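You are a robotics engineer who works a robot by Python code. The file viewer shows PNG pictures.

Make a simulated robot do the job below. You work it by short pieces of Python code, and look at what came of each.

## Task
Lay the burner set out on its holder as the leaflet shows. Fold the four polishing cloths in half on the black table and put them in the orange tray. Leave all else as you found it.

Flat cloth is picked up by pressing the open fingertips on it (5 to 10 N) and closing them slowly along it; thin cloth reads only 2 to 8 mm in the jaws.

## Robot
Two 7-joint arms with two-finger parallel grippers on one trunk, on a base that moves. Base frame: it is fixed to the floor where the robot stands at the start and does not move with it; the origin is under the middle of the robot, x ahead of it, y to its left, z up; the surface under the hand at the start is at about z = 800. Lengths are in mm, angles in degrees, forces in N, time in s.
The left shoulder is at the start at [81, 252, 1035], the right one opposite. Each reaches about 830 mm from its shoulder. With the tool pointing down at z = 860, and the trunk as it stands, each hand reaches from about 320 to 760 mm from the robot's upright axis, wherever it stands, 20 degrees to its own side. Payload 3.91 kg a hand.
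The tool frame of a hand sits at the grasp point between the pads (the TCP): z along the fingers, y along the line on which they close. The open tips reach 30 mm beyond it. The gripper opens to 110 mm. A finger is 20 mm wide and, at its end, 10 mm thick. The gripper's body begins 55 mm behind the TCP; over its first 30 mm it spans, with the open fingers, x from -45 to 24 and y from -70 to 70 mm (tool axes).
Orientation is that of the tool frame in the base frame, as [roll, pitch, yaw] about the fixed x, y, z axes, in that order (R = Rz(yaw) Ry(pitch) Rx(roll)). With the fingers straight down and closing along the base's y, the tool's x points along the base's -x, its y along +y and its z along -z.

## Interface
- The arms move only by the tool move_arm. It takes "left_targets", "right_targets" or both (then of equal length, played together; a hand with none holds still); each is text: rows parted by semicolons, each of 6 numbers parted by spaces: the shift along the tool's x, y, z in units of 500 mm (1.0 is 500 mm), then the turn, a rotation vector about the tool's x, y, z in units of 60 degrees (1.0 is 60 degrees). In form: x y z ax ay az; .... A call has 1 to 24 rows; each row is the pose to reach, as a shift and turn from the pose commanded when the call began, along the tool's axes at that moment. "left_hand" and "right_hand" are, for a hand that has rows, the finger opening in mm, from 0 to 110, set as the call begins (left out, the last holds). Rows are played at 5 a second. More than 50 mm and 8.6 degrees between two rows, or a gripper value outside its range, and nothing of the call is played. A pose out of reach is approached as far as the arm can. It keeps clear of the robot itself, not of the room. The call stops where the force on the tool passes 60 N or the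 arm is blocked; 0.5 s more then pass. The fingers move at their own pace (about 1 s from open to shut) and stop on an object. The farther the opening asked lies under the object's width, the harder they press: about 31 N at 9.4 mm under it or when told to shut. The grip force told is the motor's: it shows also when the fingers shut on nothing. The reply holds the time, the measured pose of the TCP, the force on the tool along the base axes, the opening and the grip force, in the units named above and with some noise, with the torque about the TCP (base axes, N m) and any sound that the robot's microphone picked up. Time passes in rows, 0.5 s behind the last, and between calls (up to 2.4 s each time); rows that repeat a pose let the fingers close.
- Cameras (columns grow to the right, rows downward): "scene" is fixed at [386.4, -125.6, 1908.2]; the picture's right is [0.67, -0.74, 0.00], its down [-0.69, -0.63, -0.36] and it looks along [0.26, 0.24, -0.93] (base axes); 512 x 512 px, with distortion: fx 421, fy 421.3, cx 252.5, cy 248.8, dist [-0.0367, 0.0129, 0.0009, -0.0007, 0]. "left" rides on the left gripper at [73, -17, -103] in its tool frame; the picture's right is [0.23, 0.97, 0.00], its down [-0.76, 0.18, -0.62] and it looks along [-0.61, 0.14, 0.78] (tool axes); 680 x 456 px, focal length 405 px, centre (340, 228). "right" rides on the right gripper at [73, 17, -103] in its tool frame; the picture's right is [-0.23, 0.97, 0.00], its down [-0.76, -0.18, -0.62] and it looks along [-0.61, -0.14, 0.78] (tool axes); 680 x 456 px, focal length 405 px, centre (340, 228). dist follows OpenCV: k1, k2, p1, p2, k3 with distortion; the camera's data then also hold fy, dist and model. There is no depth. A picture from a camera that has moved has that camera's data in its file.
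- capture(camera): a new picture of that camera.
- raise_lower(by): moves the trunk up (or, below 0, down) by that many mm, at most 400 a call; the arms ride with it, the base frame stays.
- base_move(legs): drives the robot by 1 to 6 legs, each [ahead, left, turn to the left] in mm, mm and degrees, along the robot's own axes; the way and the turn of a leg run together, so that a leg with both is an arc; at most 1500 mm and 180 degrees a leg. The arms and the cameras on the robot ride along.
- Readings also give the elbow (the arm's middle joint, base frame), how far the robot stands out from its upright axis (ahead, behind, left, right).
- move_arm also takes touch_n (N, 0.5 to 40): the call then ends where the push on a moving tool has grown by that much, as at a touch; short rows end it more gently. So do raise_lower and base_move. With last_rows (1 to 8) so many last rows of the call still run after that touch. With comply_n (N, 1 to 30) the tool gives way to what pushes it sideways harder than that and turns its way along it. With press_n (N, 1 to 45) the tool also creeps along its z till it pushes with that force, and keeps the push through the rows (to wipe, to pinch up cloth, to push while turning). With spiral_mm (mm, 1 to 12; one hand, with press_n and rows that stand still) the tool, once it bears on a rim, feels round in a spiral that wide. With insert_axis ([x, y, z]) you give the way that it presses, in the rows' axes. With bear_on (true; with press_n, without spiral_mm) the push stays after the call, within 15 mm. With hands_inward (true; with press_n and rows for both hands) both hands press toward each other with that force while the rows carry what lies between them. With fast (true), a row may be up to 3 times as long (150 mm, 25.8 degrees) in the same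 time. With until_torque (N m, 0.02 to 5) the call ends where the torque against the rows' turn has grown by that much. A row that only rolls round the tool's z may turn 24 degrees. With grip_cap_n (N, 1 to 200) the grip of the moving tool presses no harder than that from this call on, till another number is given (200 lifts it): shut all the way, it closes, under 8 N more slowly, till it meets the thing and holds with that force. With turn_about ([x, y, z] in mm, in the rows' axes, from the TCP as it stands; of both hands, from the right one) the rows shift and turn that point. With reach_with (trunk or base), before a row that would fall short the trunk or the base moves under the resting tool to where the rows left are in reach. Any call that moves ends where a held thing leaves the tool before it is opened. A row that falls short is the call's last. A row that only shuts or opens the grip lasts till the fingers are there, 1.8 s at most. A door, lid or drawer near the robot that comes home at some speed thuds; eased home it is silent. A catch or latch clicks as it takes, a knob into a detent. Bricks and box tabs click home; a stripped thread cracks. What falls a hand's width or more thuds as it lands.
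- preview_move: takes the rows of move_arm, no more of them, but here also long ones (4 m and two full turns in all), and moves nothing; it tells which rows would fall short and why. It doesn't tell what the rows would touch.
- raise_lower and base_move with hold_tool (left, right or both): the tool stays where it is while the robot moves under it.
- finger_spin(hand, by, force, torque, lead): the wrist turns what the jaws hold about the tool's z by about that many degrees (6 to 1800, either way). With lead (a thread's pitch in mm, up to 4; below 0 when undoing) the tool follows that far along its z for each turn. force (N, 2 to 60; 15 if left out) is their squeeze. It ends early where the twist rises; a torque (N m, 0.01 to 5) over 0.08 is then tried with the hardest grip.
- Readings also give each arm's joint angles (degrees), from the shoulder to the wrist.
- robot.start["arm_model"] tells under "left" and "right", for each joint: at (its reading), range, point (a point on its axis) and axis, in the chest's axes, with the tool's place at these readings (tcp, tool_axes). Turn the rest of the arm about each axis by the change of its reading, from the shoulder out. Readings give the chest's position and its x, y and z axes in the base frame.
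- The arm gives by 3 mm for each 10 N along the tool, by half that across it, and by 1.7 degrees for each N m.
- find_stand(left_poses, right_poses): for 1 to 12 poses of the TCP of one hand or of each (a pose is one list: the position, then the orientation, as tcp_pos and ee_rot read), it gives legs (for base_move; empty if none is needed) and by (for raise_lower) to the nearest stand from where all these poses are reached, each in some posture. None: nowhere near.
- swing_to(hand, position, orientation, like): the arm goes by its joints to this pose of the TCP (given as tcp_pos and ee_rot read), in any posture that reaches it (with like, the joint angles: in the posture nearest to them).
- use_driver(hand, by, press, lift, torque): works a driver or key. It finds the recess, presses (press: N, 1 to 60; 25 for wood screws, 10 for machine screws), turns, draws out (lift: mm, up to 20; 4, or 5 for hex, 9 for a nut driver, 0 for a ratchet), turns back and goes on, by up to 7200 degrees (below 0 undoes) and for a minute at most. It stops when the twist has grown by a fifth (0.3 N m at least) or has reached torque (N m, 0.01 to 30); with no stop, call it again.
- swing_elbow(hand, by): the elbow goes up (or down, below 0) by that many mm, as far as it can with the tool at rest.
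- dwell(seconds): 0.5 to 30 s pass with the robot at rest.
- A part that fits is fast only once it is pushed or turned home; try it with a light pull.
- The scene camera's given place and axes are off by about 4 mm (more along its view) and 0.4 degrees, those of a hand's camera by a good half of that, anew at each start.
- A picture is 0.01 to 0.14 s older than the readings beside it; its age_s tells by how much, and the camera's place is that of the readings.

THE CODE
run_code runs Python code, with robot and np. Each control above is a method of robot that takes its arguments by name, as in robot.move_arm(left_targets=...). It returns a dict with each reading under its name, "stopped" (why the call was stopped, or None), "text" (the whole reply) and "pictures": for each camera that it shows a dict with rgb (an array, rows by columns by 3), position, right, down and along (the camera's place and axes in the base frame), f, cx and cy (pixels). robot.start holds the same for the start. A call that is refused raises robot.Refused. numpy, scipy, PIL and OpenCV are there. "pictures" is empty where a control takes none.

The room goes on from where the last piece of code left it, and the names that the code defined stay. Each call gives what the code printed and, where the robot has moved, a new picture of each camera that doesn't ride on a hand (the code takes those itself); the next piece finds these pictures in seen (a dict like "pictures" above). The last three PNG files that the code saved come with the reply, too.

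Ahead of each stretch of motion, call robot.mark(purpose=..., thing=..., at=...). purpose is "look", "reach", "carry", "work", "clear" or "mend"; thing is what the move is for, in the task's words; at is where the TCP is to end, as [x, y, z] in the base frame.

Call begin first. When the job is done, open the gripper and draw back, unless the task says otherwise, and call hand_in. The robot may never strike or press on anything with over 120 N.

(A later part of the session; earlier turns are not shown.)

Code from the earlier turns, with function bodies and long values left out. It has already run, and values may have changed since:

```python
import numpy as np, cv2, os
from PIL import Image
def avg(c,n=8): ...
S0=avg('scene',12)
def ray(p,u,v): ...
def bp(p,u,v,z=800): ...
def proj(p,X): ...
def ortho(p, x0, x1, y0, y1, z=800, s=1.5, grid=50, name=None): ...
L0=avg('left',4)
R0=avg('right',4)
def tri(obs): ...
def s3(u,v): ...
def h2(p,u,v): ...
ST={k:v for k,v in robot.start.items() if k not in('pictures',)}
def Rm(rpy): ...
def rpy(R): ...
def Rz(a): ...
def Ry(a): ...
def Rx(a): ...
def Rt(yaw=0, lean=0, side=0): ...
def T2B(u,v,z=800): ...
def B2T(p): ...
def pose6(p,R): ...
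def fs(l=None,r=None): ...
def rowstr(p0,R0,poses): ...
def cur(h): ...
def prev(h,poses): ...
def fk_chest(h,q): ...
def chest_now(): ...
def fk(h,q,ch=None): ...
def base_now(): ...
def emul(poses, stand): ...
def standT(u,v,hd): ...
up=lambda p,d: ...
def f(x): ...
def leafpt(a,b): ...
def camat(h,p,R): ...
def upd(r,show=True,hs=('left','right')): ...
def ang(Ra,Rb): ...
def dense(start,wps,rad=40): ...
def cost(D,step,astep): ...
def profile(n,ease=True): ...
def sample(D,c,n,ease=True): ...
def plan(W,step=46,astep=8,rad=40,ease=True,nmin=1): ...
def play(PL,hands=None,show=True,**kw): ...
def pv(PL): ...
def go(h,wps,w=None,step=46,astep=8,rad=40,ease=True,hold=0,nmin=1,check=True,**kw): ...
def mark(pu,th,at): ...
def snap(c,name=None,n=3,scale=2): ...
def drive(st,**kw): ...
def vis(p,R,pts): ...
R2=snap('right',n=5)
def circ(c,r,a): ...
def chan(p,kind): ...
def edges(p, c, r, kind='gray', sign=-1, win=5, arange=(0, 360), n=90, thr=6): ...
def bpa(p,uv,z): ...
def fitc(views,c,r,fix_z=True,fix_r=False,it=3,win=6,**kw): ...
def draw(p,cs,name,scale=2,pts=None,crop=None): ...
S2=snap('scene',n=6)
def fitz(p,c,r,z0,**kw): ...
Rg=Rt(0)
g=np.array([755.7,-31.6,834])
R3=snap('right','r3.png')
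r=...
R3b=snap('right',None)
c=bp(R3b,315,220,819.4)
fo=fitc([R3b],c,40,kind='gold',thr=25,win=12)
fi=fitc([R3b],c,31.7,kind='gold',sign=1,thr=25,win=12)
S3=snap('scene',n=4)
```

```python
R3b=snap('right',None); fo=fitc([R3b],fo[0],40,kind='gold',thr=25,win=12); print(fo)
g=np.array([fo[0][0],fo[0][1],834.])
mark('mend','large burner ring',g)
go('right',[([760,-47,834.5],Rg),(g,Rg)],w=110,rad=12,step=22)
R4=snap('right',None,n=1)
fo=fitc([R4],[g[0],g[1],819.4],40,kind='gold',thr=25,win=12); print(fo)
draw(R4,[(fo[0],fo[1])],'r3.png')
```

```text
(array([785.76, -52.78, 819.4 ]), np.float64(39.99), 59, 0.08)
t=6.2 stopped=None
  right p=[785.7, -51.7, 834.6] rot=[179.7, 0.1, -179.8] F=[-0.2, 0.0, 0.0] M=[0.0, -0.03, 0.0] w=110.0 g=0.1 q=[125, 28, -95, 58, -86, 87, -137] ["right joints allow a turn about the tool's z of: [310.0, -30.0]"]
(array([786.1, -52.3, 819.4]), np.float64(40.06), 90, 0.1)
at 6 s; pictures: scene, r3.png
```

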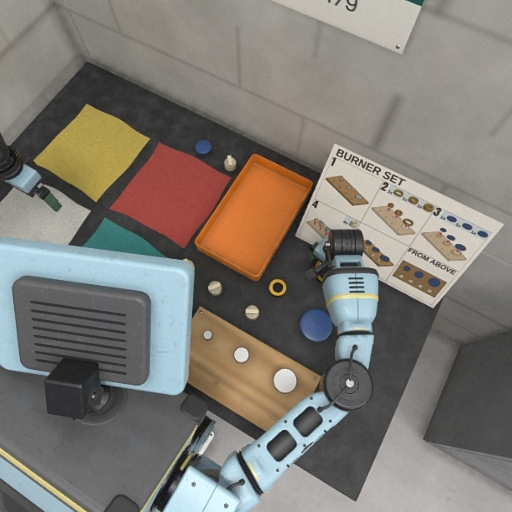

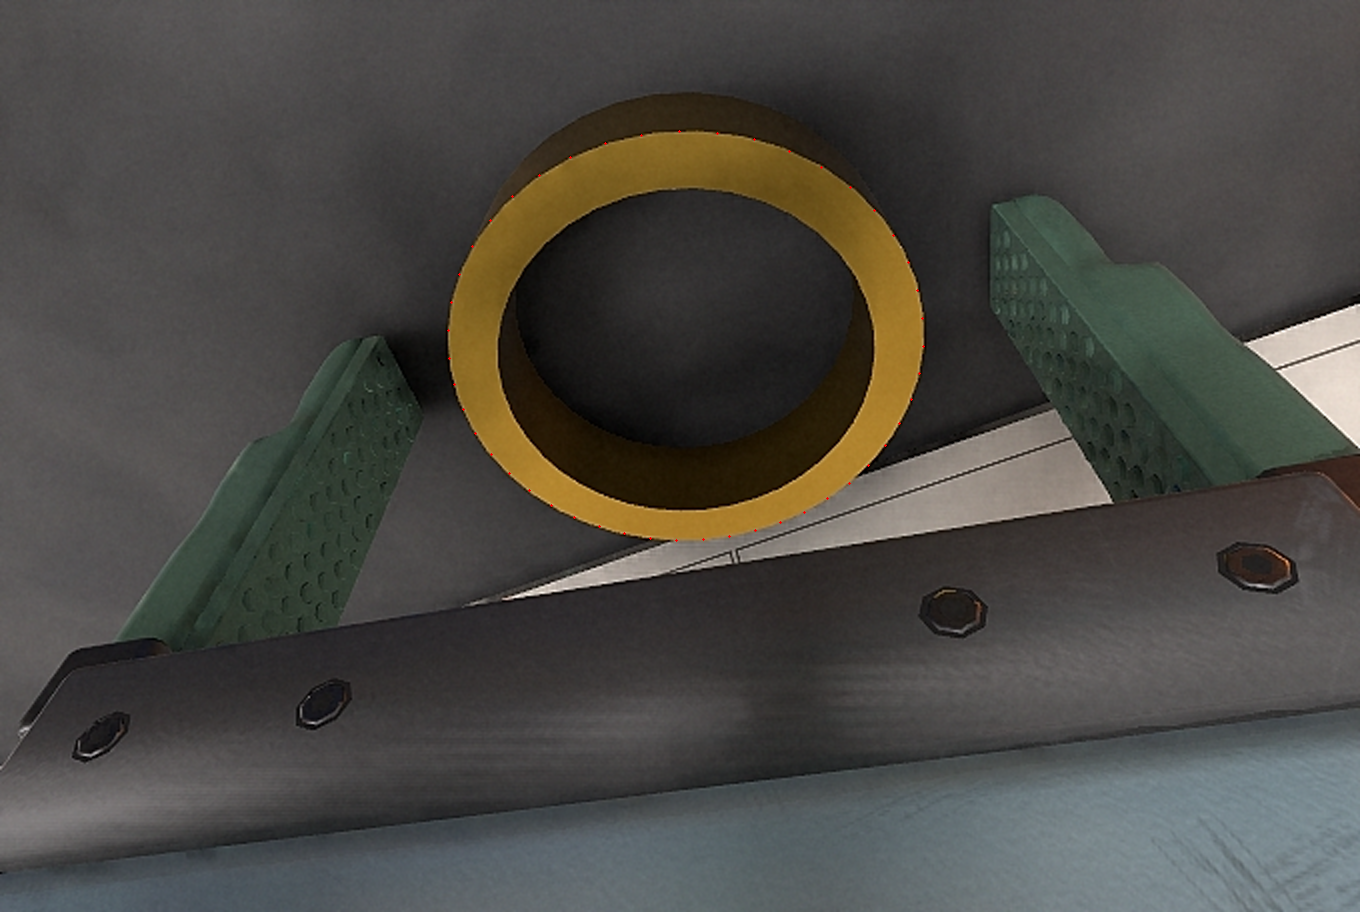

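```python
def grip(h,w,**kw):
    return upd(robot.move_arm(**{h+'_targets':'0 0 0 0 0 0',h+'_hand':float(w)},**kw),True,(h,))
def intool(h,X): p,R=cur(h); return R.T@(np.array(X,float)-p)
mark('reach','large burner ring',g)
grip('right',66)
R5=snap('right',None,n=1)
fo=fitc([R5],[g[0],g[1],819.4],40,kind='gold',thr=25,win=12); print(fo); off=intool('right',fo[0]); print('in tool',off)
if 74<ST['right_width']<82:
    Rp=Rt(5); BL=np.array([486.4,-152.5,828.5])
    t=np.array([BL[0],BL[1],882])-Rp@np.r_[off[:2],0]
    mark('carry','large burner ring',t)
    go('right',[(up(cur('right')[0],62)+[-8,-2,0],Rg),(up(t,22)+[25,8,0],Rp),(t,Rp)],rad=45)
    R6=snap('right','r3.png',n=1)
```

```text
t=7.0 stopped=None
  right p=[785.4, -52.0, 834.8] rot=[179.6, 0.2, -179.8] F=[-0.4, 0.3, -0.1] M=[0.12, -0.01, 0.01] w=79.4 g=31.0 q=[125, 28, -95, 59, -86, 86, -137] ["right joints allow a turn about the tool's z of: [310.0, -30.0]"]
(array([786.21, -52.83, 819.4 ]), np.float64(40.04), 89, 0.1)
in tool [-0.75333688 -0.9403325  15.39653397]
t=9.4 stopped=None
  right p=[485.5, -150.3, 882.2] rot=[-179.7, -0.1, -175.2] F=[-0.1, 0.0, -3.0] M=[0.01, 0.0, 0.01] w=79.0 g=31.0 q=[135, 71, -94, 140, -82, 92, -104] ["right joints allow a turn about the tool's z of: [270.0, -60.0]"]
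at 9 s; pictures: scene, r3.png
```

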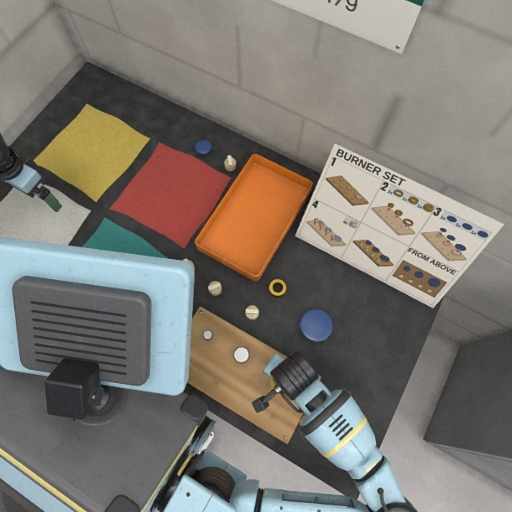

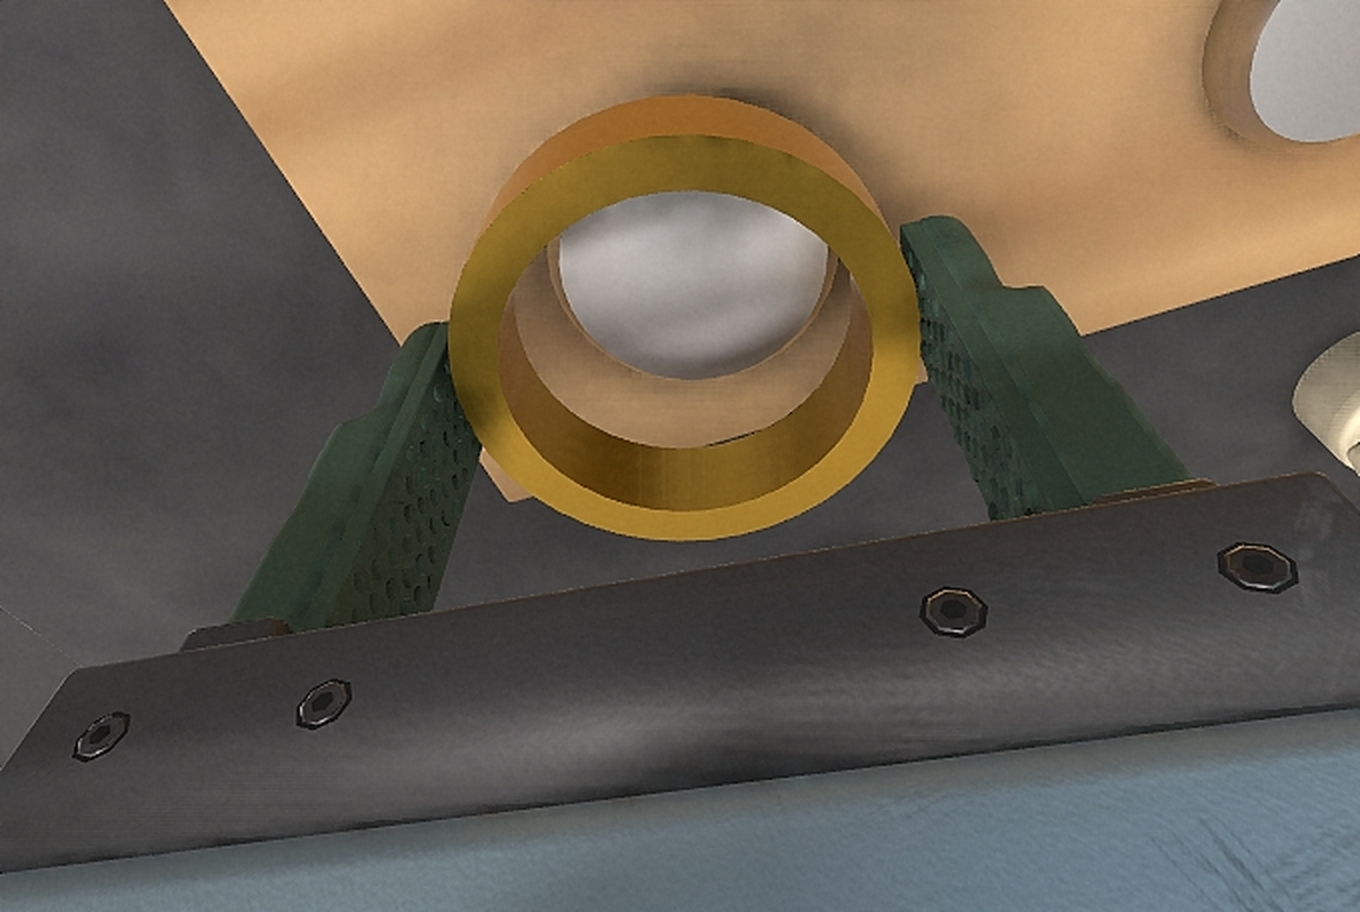

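```python
R6=snap('right',None,n=3)
fb=fitc([R0,R6],BL,28.2,fix_z=False,kind='b',arange=(-90,90),win=6); print('boss 2 views',fb)
print([fitc([R6],[BL[0],BL[1],z],28.2,kind='b',arange=(-90,90),win=6) for z in(826,828.5,831)])
p,R=cur('right'); rc=p+R@off
fr=fitc([R6],rc,40,kind='gold',thr=15,win=5,arange=(-60,60)); fi=fitc([R6],rc,31.8,kind='b',sign=1,thr=15,win=5,arange=(130,230)); print(rc,fr,fi)
print('board corner',tri([h2(R0,152,352),h2(R6,510,502)]))
print('medium boss',fitc([R0,R6],[459.5,-30,828.5],18,fix_z=False,kind='b',arange=(-100,60),win=8))
draw(R6,[(fb[0],fb[1]),(rc,40),(rc,31.8),(up(fb[0],-12),30.5)],'d.png',scale=3,crop=(180,0,680,300))
```

```text
boss 2 views (array([ 485.08, -150.81,  831.23]), np.float64(28.02), 129, 0.13)
[(array([ 486.97, -149.84,  826.  ]), np.float64(27.92), 65, 0.17), (array([ 485.73, -149.68,  828.5 ]), np.float64(27.48), 64, 0.16), (array([ 484.21, -149.73,  831.  ]), np.float64(27.34), 65, 0.25)]
Traceback (most recent call last):
  File "code17", line 6, in <module>
    fr=fitc([R6],rc,40,kind='gold',thr=15,win=5,arange=(-60,60)); fi=fitc([R6],rc,31.8,kind='b',sign=1,thr=15,win=5,arange=(130,230)); print(rc,fr,fi)
                                                                     ~~~~^^^^^^^^^^^^^^^^^^^^^^^^^^^^^^^^^^^^^^^^^^^^^^^^^^^^^^^^^^^^
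  File "code10", line 28, in fitc
    s=least_squares(f,np.r_[c,r],loss='cauchy',f_scale=.4); c=np.array([s.x[0],s.x[1],c[2] if fix_z else s.x[2]]); r=r if fix_r else s.x[3]
  File "code10", line 27, in f
    return np.concatenate([np.linalg.norm((o+d*((z-o[2])/d[:,2])[:,None])[:,:2]-x[:2],axis=1)-rr for o,d in RAY])
           ~~~~~~~~~~~~~~^^^^^^^^^^^^^^^^^^^^^^^^^^^^^^^^^^^^^^^^^^^^^^^^^^^^^^^^^^^^^^^^^^^^^^^^^^^^^^^^^^^^^^^^
ValueError: need at least one array to concatenate
at 9 s; pictures: none, as the robot has not moved
```

```python
print('board corner',tri([h2(R0,152,352),h2(R6,510,502)]))
print('medium boss',fitc([R0,R6],[459.5,-30,830],18,fix_z=False,kind='b',arange=(-100,60),win=8))
fr=fitc([R6],rc,40,kind='gold',thr=15,win=5,arange=(-60,60),fix_r=True); print(rc,fr)
BL=np.array([485.0,-150.2,830.])
t=np.array([BL[0],BL[1],847])-Rp@np.r_[off[:2],0]
mark('carry','large burner ring',up(t,6))
go('right',[(up(t,26),Rp),(t,Rp)],step=8,rad=4,touch_n=5,ease=False)
R7=snap('right','r3.png',n=1)
```

```text
board corner (array([ 552.5, -210.4,  819. ]), [1.4, 1.4])
medium boss (array([458.69, -29.07, 830.17]), np.float64(18.42), 126, 0.19)
[ 486.3093545  -151.25656507  866.80730925] (array([ 485.84, -152.04,  866.81]), 40, 90, 0.1)
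t=11.5 stopped=stopped in row 5 (right hand): the force on the tool changed by as much as was asked; the commanded pose now lies on the row's line, as far along as the tool got
  right p=[484.3, -149.4, 850.9] rot=[-180.0, 0.2, -175.3] F=[0.3, 0.3, -2.4] M=[0.03, 0.0, 0.01] w=79.0 g=31.0 q=[131, 71, -96, 140, -88, 89, -103] ["right joints allow a turn about the tool's z of: [270.0, -60.0]", "stopped in row 5 (right hand): the force on the tool changed by as much as was asked; the commanded pose now lies on the row's line, as far along as the tool got"]
at 12 s; pictures: scene, r3.png
```

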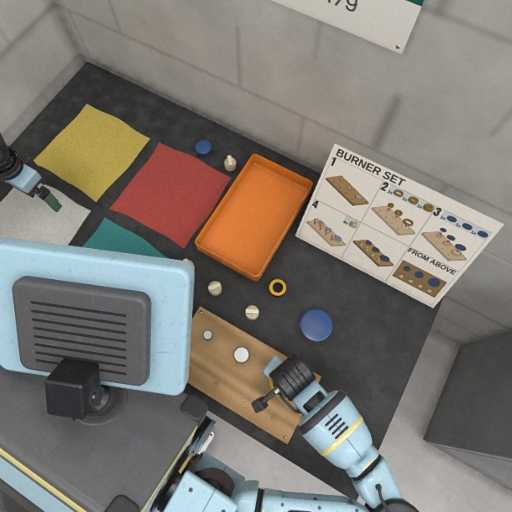

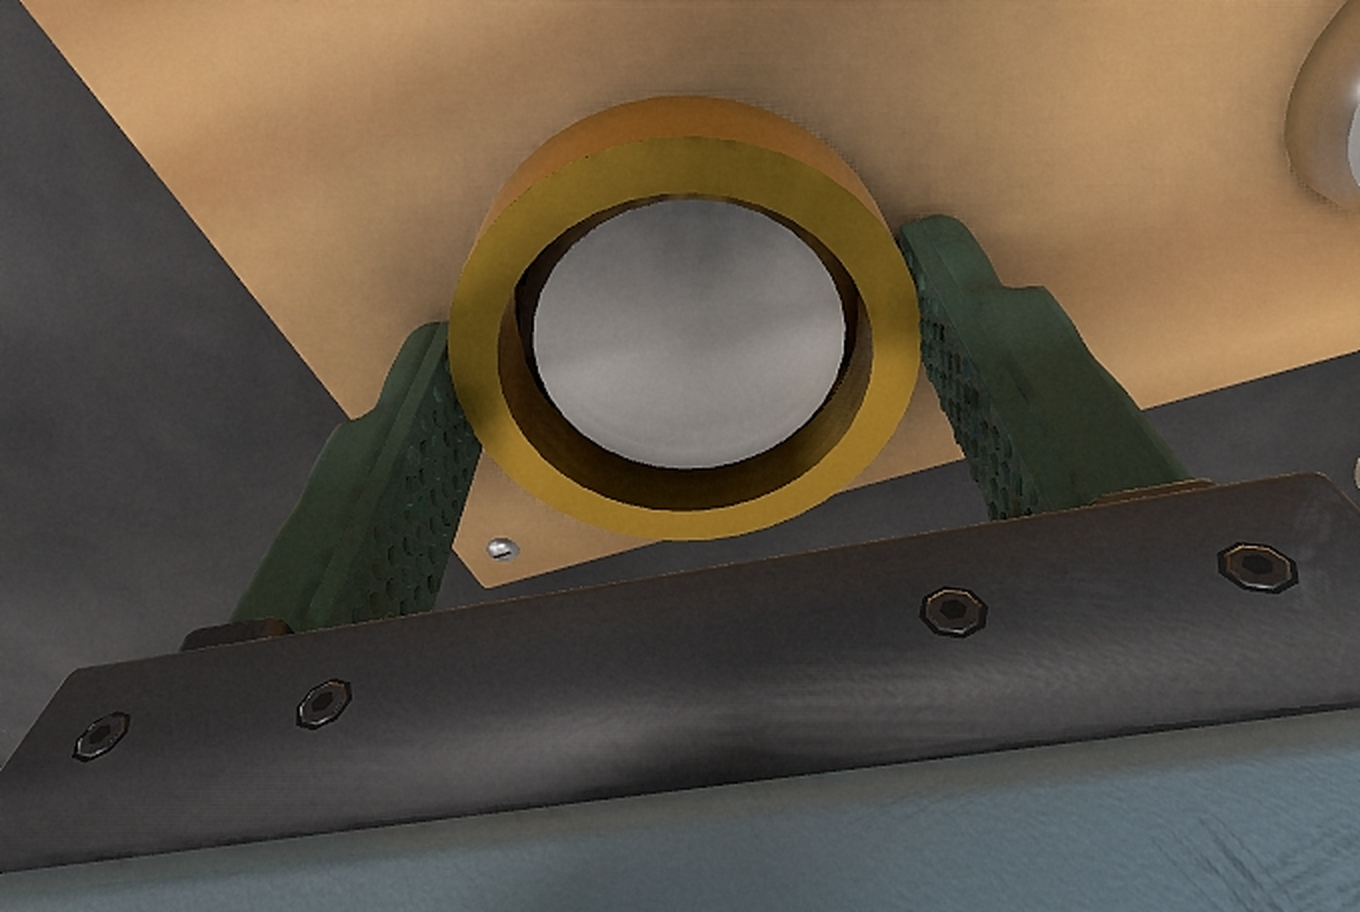

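```python
ZB=815.7
def release_go(h,w,wps,step=46,rad=40,**kw):
    PL=plan({h:wps},step,8,rad); PL[h]=[cur(h)]+PL[h]
    t=pv(PL)
    if 'every row' not in t: raise RuntimeError(t)
    return play(PL,{h:w},**kw)
fb=fitc([R7,R6,R0],BL,28,fix_z=False,kind='b',arange=(-120,120),win=5); print(fb)
Rg=Rt(-12); g=np.array([654.7,17.6,834.5])
mark('clear','large burner ring',up(cur('right')[0],45))
p0=cur('right')[0]
mark('reach','small burner ring',up(g,62))
release_go('right',96,[(up(p0,62),Rp),(up(g,80)+[-25,-20,0],Rg),(up(g,62),Rg)])
R8=snap('right','r3.png',n=2)
print(fitc([R8],[654.7,17.6,819.4],22.6,kind='gold',thr=25,win=10))
```

```text
(array([ 483.55, -149.63,  830.65]), np.float64(27.18), 217, 0.2)
t=14.0 stopped=None
  right p=[653.7, 18.8, 896.5] rot=[-179.8, -0.4, 168.1] F=[-0.3, 0.0, 0.1] M=[-0.01, -0.05, 0.0] w=96.1 g=0.0 q=[132, 32, -93, 92, -82, 91, -96] ["right joints allow a turn about the tool's z of: [270.0, -70.0]"]
(array([654.5 ,  20.37, 819.4 ]), np.float64(22.41), 90, 0.01)
at 14 s; pictures: scene, r3.png
```

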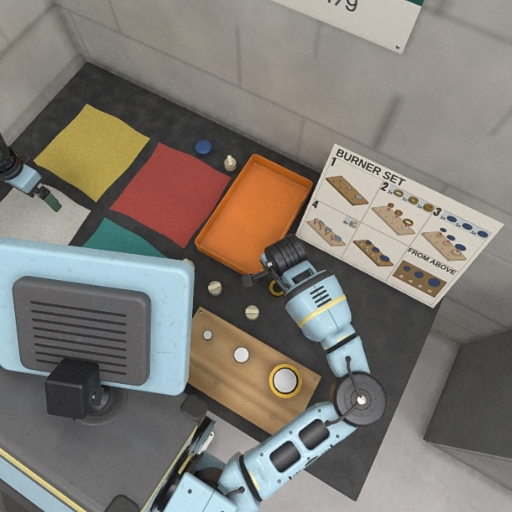

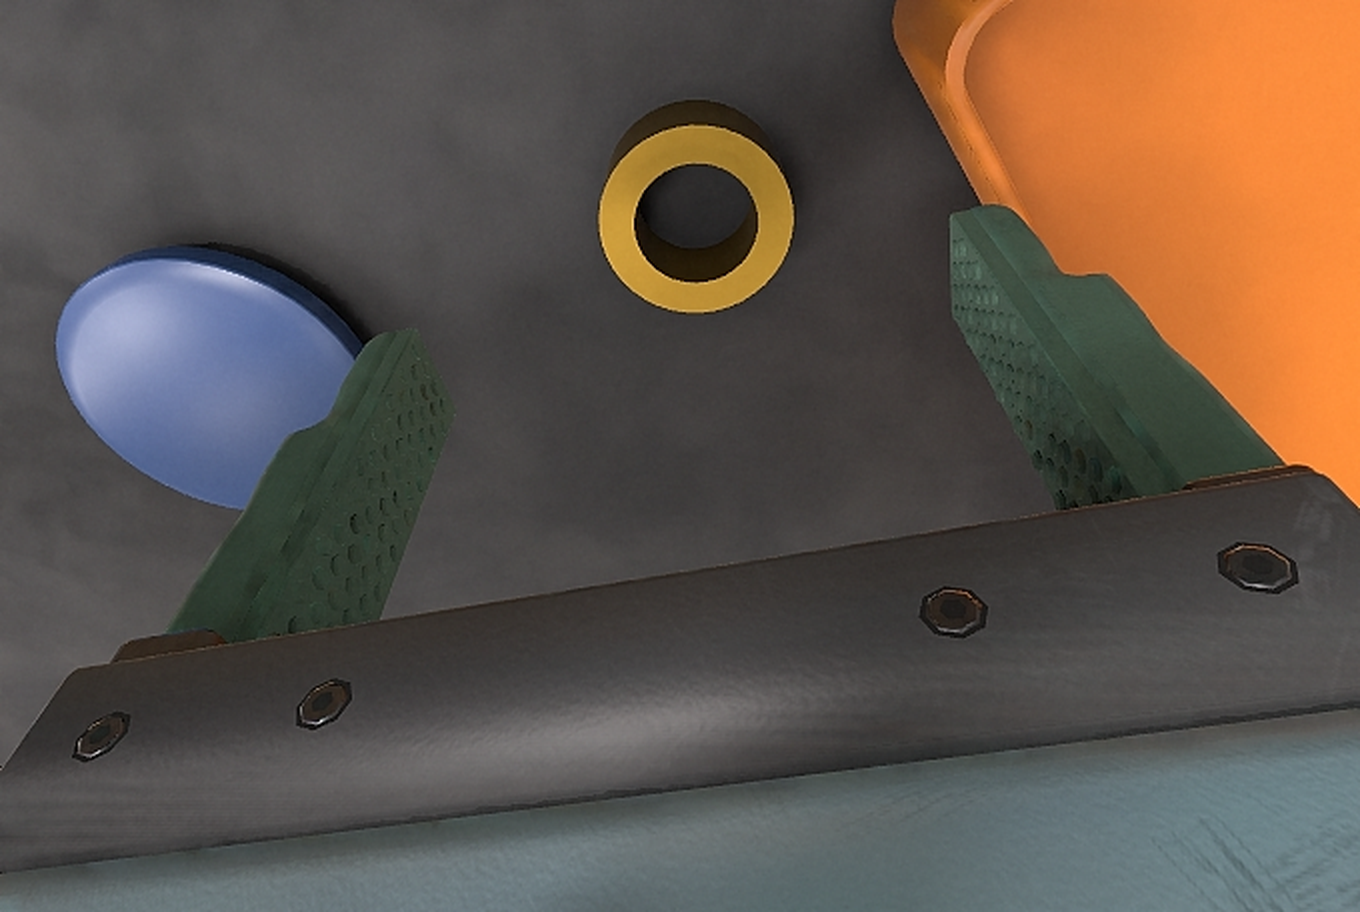

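```python
print([B2T(bp(*h2(R8,u,v),850)) for u,v in((945,80),(985,198))],B2T([654.5,20.4]))
Rg=Rt(-24); g=np.array([654.5,20.4,834.5])
mark('reach','small burner ring',g)
PL={'right':[(up(g,57),Rt(-16)),(up(g,46),Rt(-21)),(up(g,28),Rg),(up(g,10),Rg),(g,Rg)]}
play(PL,{'right':62})
R9=snap('right','r3.png',n=1)
fo=fitc([R9],[654.5,20.4,819.4],22.5,kind='gold',thr=25,win=10); print(fo,intool('right',fo[0]))
```

```text
[array([638.3, -64.9, 850. ]), array([661.8, -68.2, 850. ])] [ 643.4 -121.7    0. ]
t=15.4 stopped=None
  right p=[654.7, 20.2, 833.8] rot=[179.8, 0.2, 156.1] F=[-0.2, 0.0, 0.2] M=[0.01, -0.02, 0.01] w=62.3 g=0.0 q=[128, 32, -97, 93, -87, 85, -83] ["right joints allow a turn about the tool's z of: [250.0, -80.0]"]
(array([654.98,  21.  , 819.4 ]), np.float64(22.35), 90, 0.06) [ 0.11838713  0.79457342 14.4025358 ]
at 15 s; pictures: scene, r3.png
```

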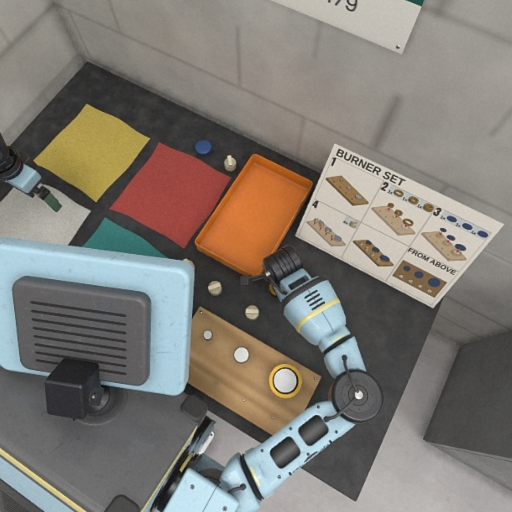

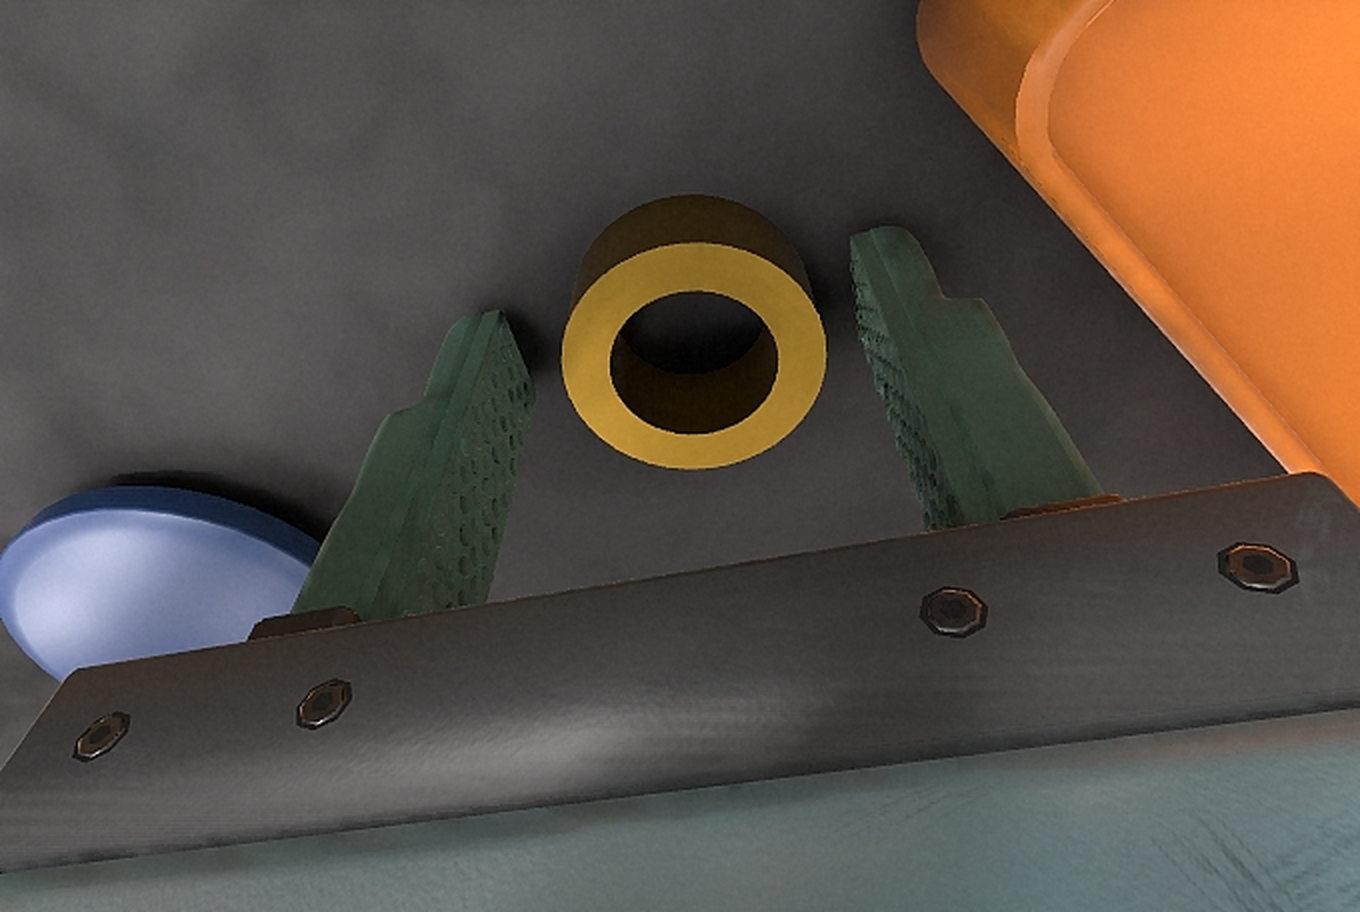

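```python
grip('right',32)
R9=snap('right',None,n=1)
fo=fitc([R9],fo[0],22.5,kind='gold',thr=25,win=10); off=intool('right',fo[0]); print(fo,off)
assert 40<ST['right_width']<47
Rp=Rt(5); BS=np.array([437,68.5,830])
t=np.array([BS[0],BS[1],880])-Rp@np.r_[off[:2],0]
mark('carry','small burner ring',t)
go('right',[(up(cur('right')[0],68)+[-4,-2,0],Rg),(up(t,22)+[25,-5,0],Rp),(t,Rp)],rad=35)
R10=snap('right','r3.png',n=2)
```

```text
t=16.2 stopped=None
  right p=[654.6, 20.2, 835.0] rot=[179.9, 0.2, 156.1] F=[-0.2, 0.6, 0.1] M=[-0.01, -0.01, 0.0] w=44.0 g=30.9 q=[128, 32, -97, 93, -87, 85, -83] ["right joints allow a turn about the tool's z of: [250.0, -80.0]"]
(array([654.31,  19.41, 819.4 ]), np.float64(22.33), 90, 0.06) [-4.73709819e-04 -8.66977697e-01  1.55986073e+01]
t=18.2 stopped=None
  right p=[436.7, 68.9, 879.2] rot=[179.8, -0.1, -175.2] F=[-0.1, -0.1, -1.5] M=[0.01, -0.01, 0.01] w=43.7 g=30.9 q=[134, 25, -92, 128, -82, 86, -70] ["right joints allow a turn about the tool's z of: [250.0, -100.0]"]
at 18 s; pictures: scene, r3.png
```

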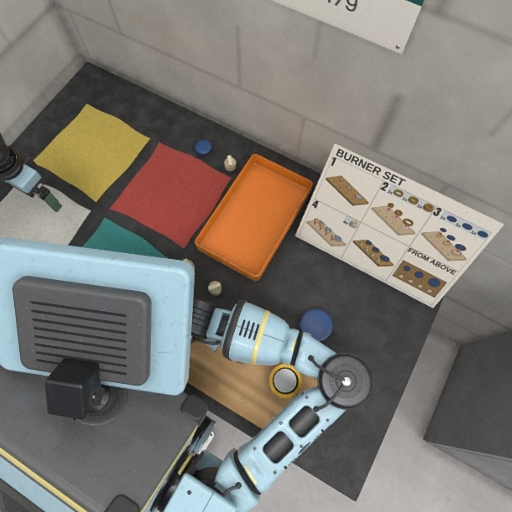

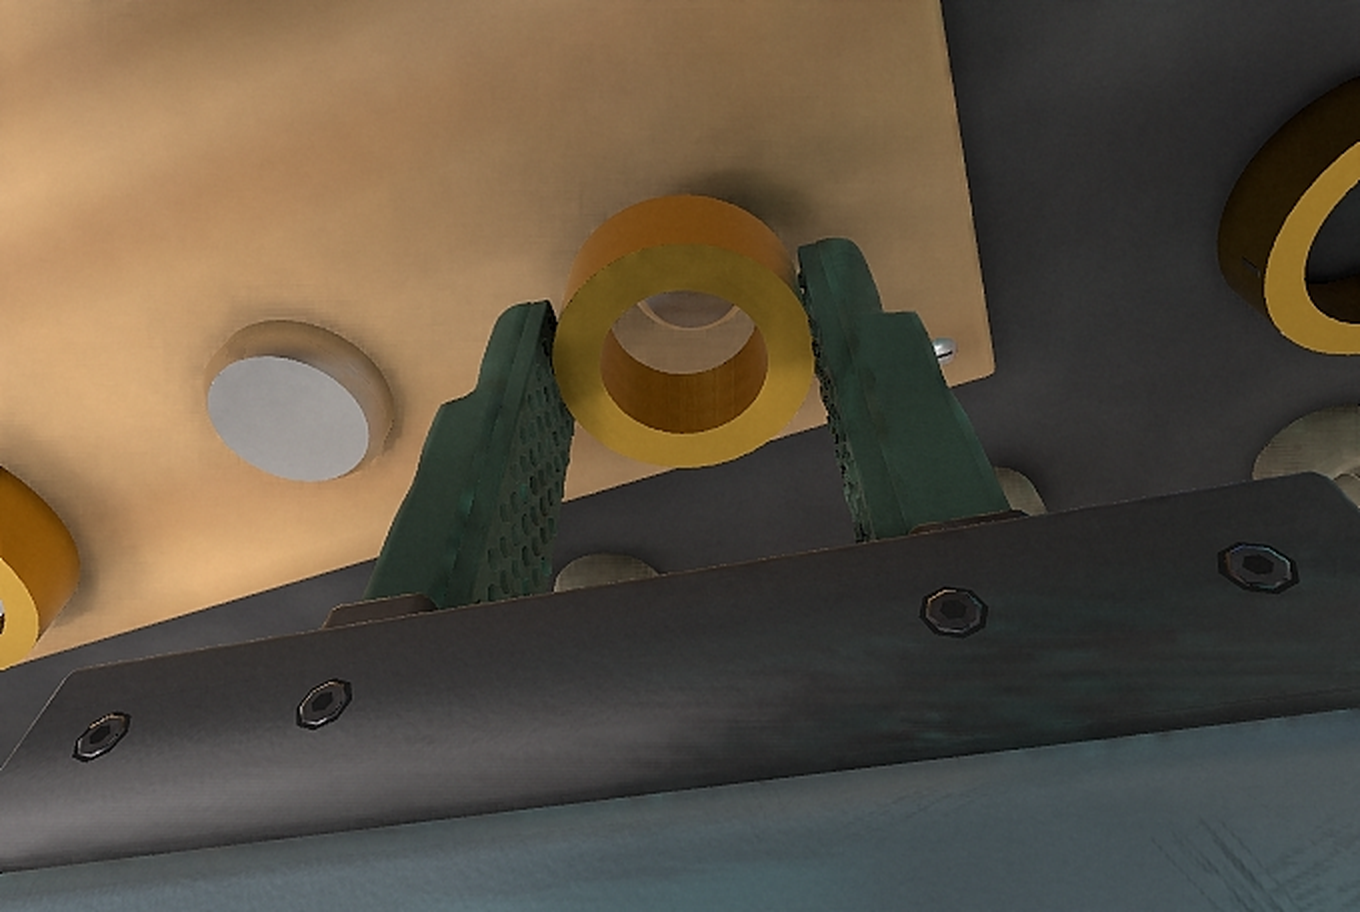

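```python
fm=fitc([R10],[458.7,-29.1,830],18,kind='b',win=6); print('medium',fm,[fitc([R10],[458.7,-29.1,z],18,kind='b',win=6) for z in (828,832)])
print('medium multi',fitc([R10,R0,R6],[458.7,-29.1,830],18,fix_z=False,kind='b',win=6))
fs_=fitc([R10],BS,fm[1]-7.5,kind='b',win=6,arange=(-45,55),fix_r=True,thr=2); print('small',fs_)
p,R=cur('right'); rc=p+R@off
print(rc,fitc([R10],rc,22.35,kind='gold',thr=8,win=5,arange=(-60,60),fix_r=True))
print('med ring',fitc([R10,L0],[453,223,819.4],30,kind='gold',thr=25,win=8),fitc([R10],[453,223,819.4],30,kind='gold',thr=25,win=8),fitc([L0],[453,223,819.4],30,kind='gold',thr=25,win=12))
draw(R10,[(fm[0],fm[1]),(fs_[0],fs_[1]),(rc,22.35),(np.r_[fm[0][:2],ZB],20.5)],'d.png',scale=4,crop=(80,80,440,260))
```

```text
medium (array([458.63, -27.28, 830.  ]), np.float64(17.83), 90, 0.1) [(array([459.91, -28.67, 828.  ]), np.float64(18.06), 90, 0.11), (array([457.36, -25.89, 832.  ]), np.float64(17.59), 90, 0.1)]
medium multi (array([459.56, -28.46, 828.43]), np.float64(18.0), 156, 0.19)
small (array([438.24,  69.72, 830.  ]), np.float64(10.33), 89, 0.2)
[436.74132792  68.08808763 863.59848436] (array([435.92,  67.97, 863.6 ]), 22.35, 88, 0.09)
med ring (array([453.68, 221.5 , 819.4 ]), np.float64(29.44), 41, 0.07) (array([453.73, 221.38, 819.4 ]), np.float64(29.34), 33, 0.07) (array([446.72, 225.79, 819.4 ]), np.float64(30.32), 52, 0.01)
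at 18 s; pictures: d.png
```

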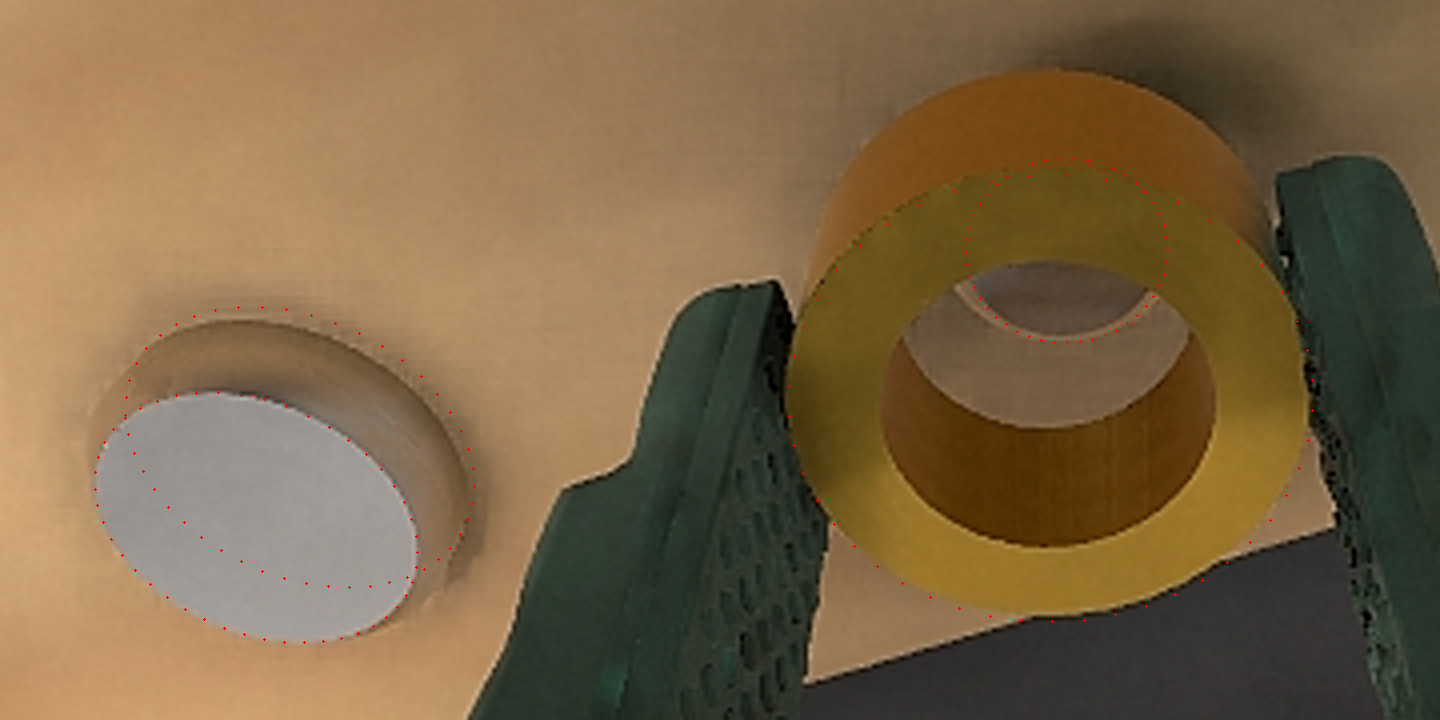

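```python
BS=np.array([438.0,69.7,829]); BM=np.array([459.2,-28.0,829])
p,R=cur('right'); t=np.array([p[0]+BS[0]-435.9,p[1]+BS[1]-68.0,847])
mark('carry','small burner ring',up(t,4))
go('right',[(up(t,24),Rp),(t,Rp)],step=8,rad=4,touch_n=4,ease=False)
R11=snap('right','r3.png',n=1)
```

```text
t=20.2 stopped=stopped in row 5 (right hand): the force on the tool changed by as much as was asked; the commanded pose now lies on the row's line, as far along as the tool got
  right p=[439.0, 70.7, 851.9] rot=[-179.7, 0.3, -174.7] F=[-0.4, -0.1, 0.6] M=[-0.01, -0.06, -0.01] w=43.7 g=31.4 q=[131, 24, -95, 127, -86, 85, -70] ["right joints allow a turn about the tool's z of: [240.0, -100.0]", "stopped in row 5 (right hand): the force on the tool changed by as much as was asked; the commanded pose now lies on the row's line, as far along as the tool got"]
at 20 s; pictures: scene, r3.png
```

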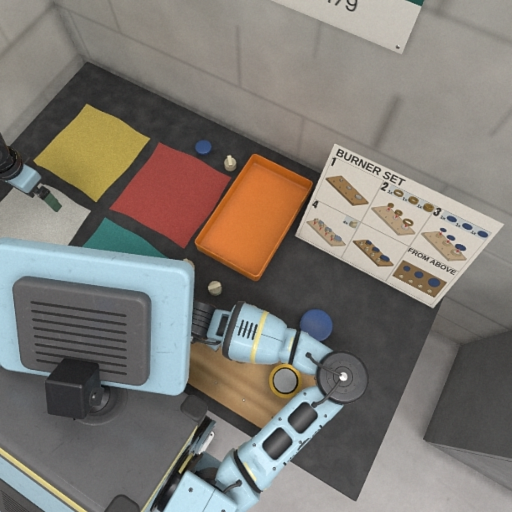

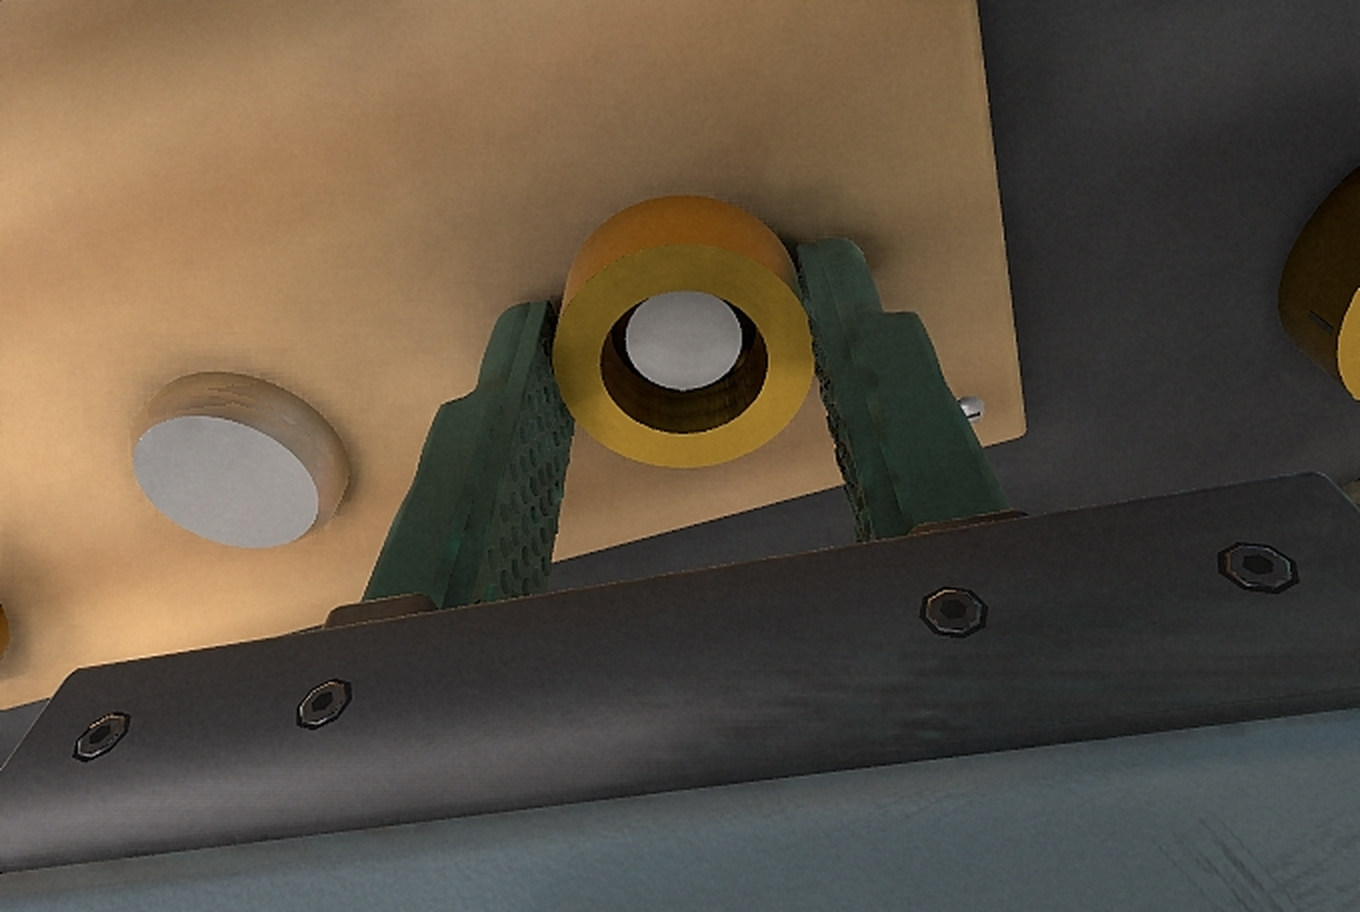

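```python
fb=fitc([R11],BS,10.2,kind='b',win=5,arange=(-110,110)); print(fb)
Rg=Rt(52); g=np.array([452.5,222.5,835])
p0=cur('right')[0]
mark('reach','medium burner ring',up(g,45))
release_go('right',78,[(up(p0,48),Rp),(up(g,62)+[0,-20,0],Rg),(up(g,45),Rg)],rad=30)
R12=snap('right','r3.png',n=2)
fo=fitc([R12],[g[0],g[1],819.4],30,kind='gold',thr=25,win=12); print(fo)
```

```text
(array([437.69,  69.62, 829.  ]), np.float64(10.38), 90, 0.05)
t=22.9 stopped=None
  right p=[452.4, 222.7, 880.2] rot=[179.9, -0.1, -128.0] F=[-0.1, 0.1, 0.0] M=[-0.01, -0.02, 0.01] w=77.8 g=0.1 q=[130, 0, -90, 97, -84, 89, -123] ["right joints allow a turn about the tool's z of: [310.0, -50.0]"]
(array([454.77, 222.86, 819.4 ]), np.float64(29.66), 90, 0.09)
at 23 s; pictures: scene, r3.png
```

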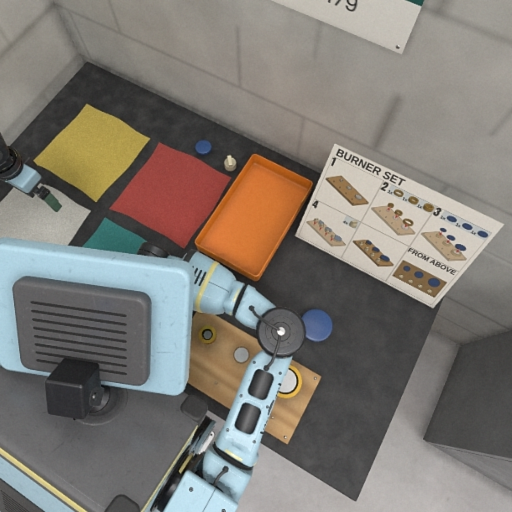

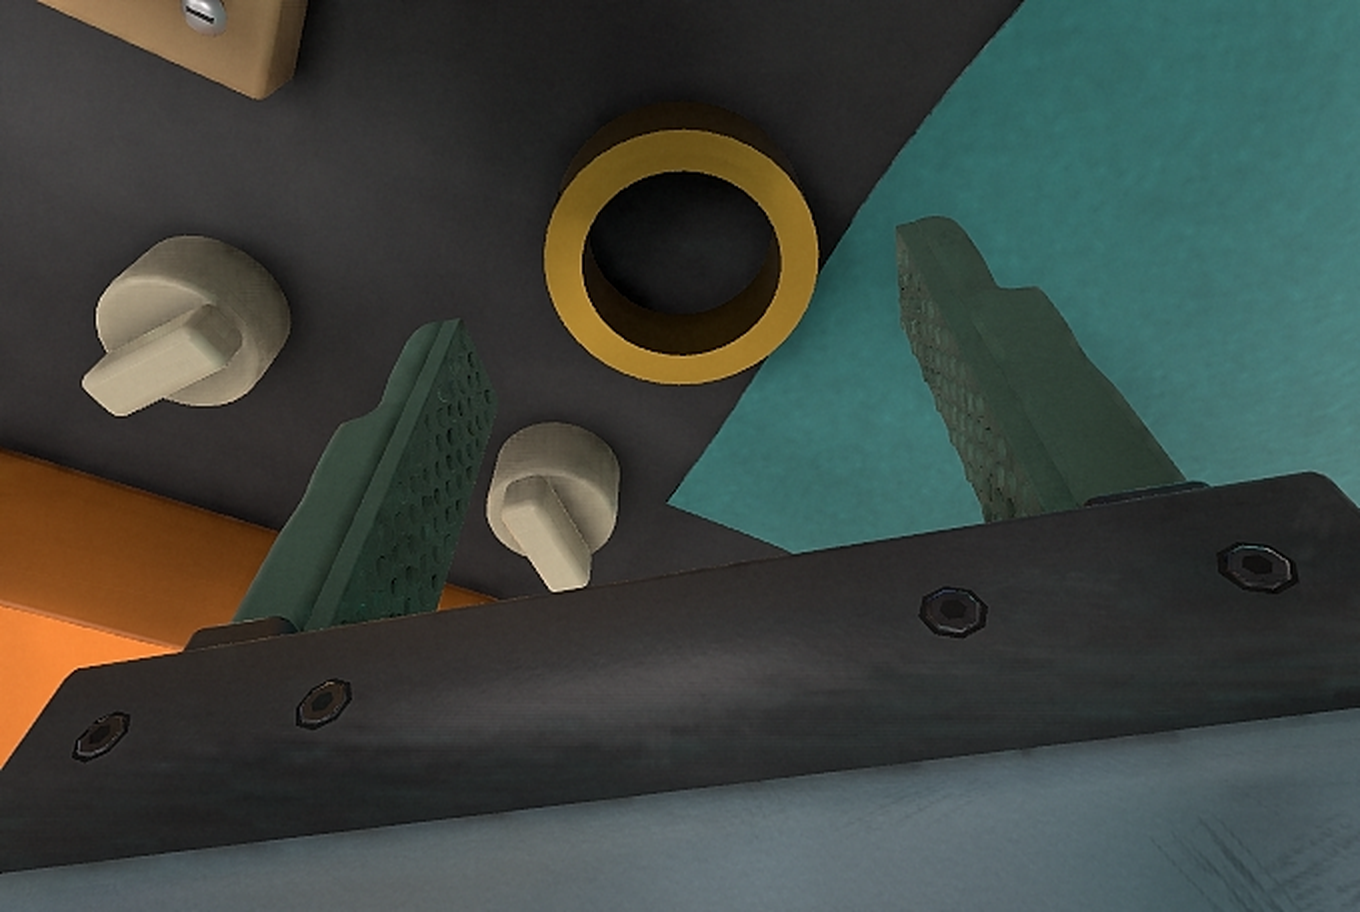

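```python
g=np.array([fo[0][0],fo[0][1],835])+Rg@[0,0.8,0]
mark('reach','medium burner ring',g)
go('right',[(g,Rg)],step=25)
R13=snap('right',None,n=1)
fo=fitc([R13],fo[0],29.7,kind='gold',thr=25,win=10); off=intool('right',fo[0]); print(fo,off)
assert np.linalg.norm(off[:2])<3 and fo[2]>70
grip('right',47)
R13=snap('right',None,n=1)
fo=fitc([R13],fo[0],29.7,kind='gold',thr=25,win=10); off=intool('right',fo[0]); print(fo,off)
assert 55<ST['right_width']<62
Rp=Rt(20)
t=np.array([BM[0],BM[1],878])-Rp@np.r_[off[:2],0]
mark('carry','medium burner ring',t)
go('right',[(up(cur('right')[0],64)+[0,-3,0],Rg),(up(t,22)+[0,18,0],Rp),(t,Rp)],rad=30)
R14=snap('right','r3.png',n=2)
fb=fitc([R14],BM,17.9,kind='b',win=6,arange=(-45,85),fix_r=True,thr=2); print('boss',fb)
p,R=cur('right'); rc=p+R@off
fr=fitc([R14],rc,fo[1],kind='gold',thr=8,win=5,arange=(-45,85),fix_r=True); print(rc,fr)
```

```text
t=23.6 stopped=None
  right p=[454.2, 223.0, 835.1] rot=[179.9, 0.0, -128.0] F=[0.0, 0.0, 0.1] M=[0.01, 0.0, 0.01] w=77.8 g=0.0 q=[126, 0, -94, 97, -88, 86, -122] ["right joints allow a turn about the tool's z of: [300.0, -50.0]"]
(array([454.18, 222.87, 819.4 ]), np.float64(29.4), 90, 0.11) [ 0.11475463 -0.09167733 15.69986391]
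t=24.4 stopped=None
  right p=[453.9, 223.1, 834.9] rot=[179.9, 0.0, -128.0] F=[-0.6, 0.7, 0.1] M=[-0.01, -0.1, 0.02] w=58.6 g=31.2 q=[126, 0, -94, 97, -88, 86, -122] ["right joints allow a turn about the tool's z of: [300.0, -50.0]"]
(array([454.29, 222.9 , 819.4 ]), np.float64(29.39), 90, 0.12) [-0.08250582 -0.45750842 15.4992251 ]
t=26.4 stopped=None
  right p=[459.5, -28.2, 877.3] rot=[-180.0, -0.2, -159.8] F=[-0.1, 0.1, -1.8] M=[-0.01, 0.0, 0.0] w=58.6 g=30.9 q=[131, 45, -90, 137, -83, 90, -96] ["right joints allow a turn about the tool's z of: [270.0, -70.0]"]
boss (array([458.77, -29.04, 829.  ]), 17.9, 90, 0.26)
[459.68463279 -28.61956098 861.80058132] (array([460.5 , -28.74, 861.8 ]), np.float64(29.39), 90, 0.08)
at 26 s; pictures: scene, r3.png
```

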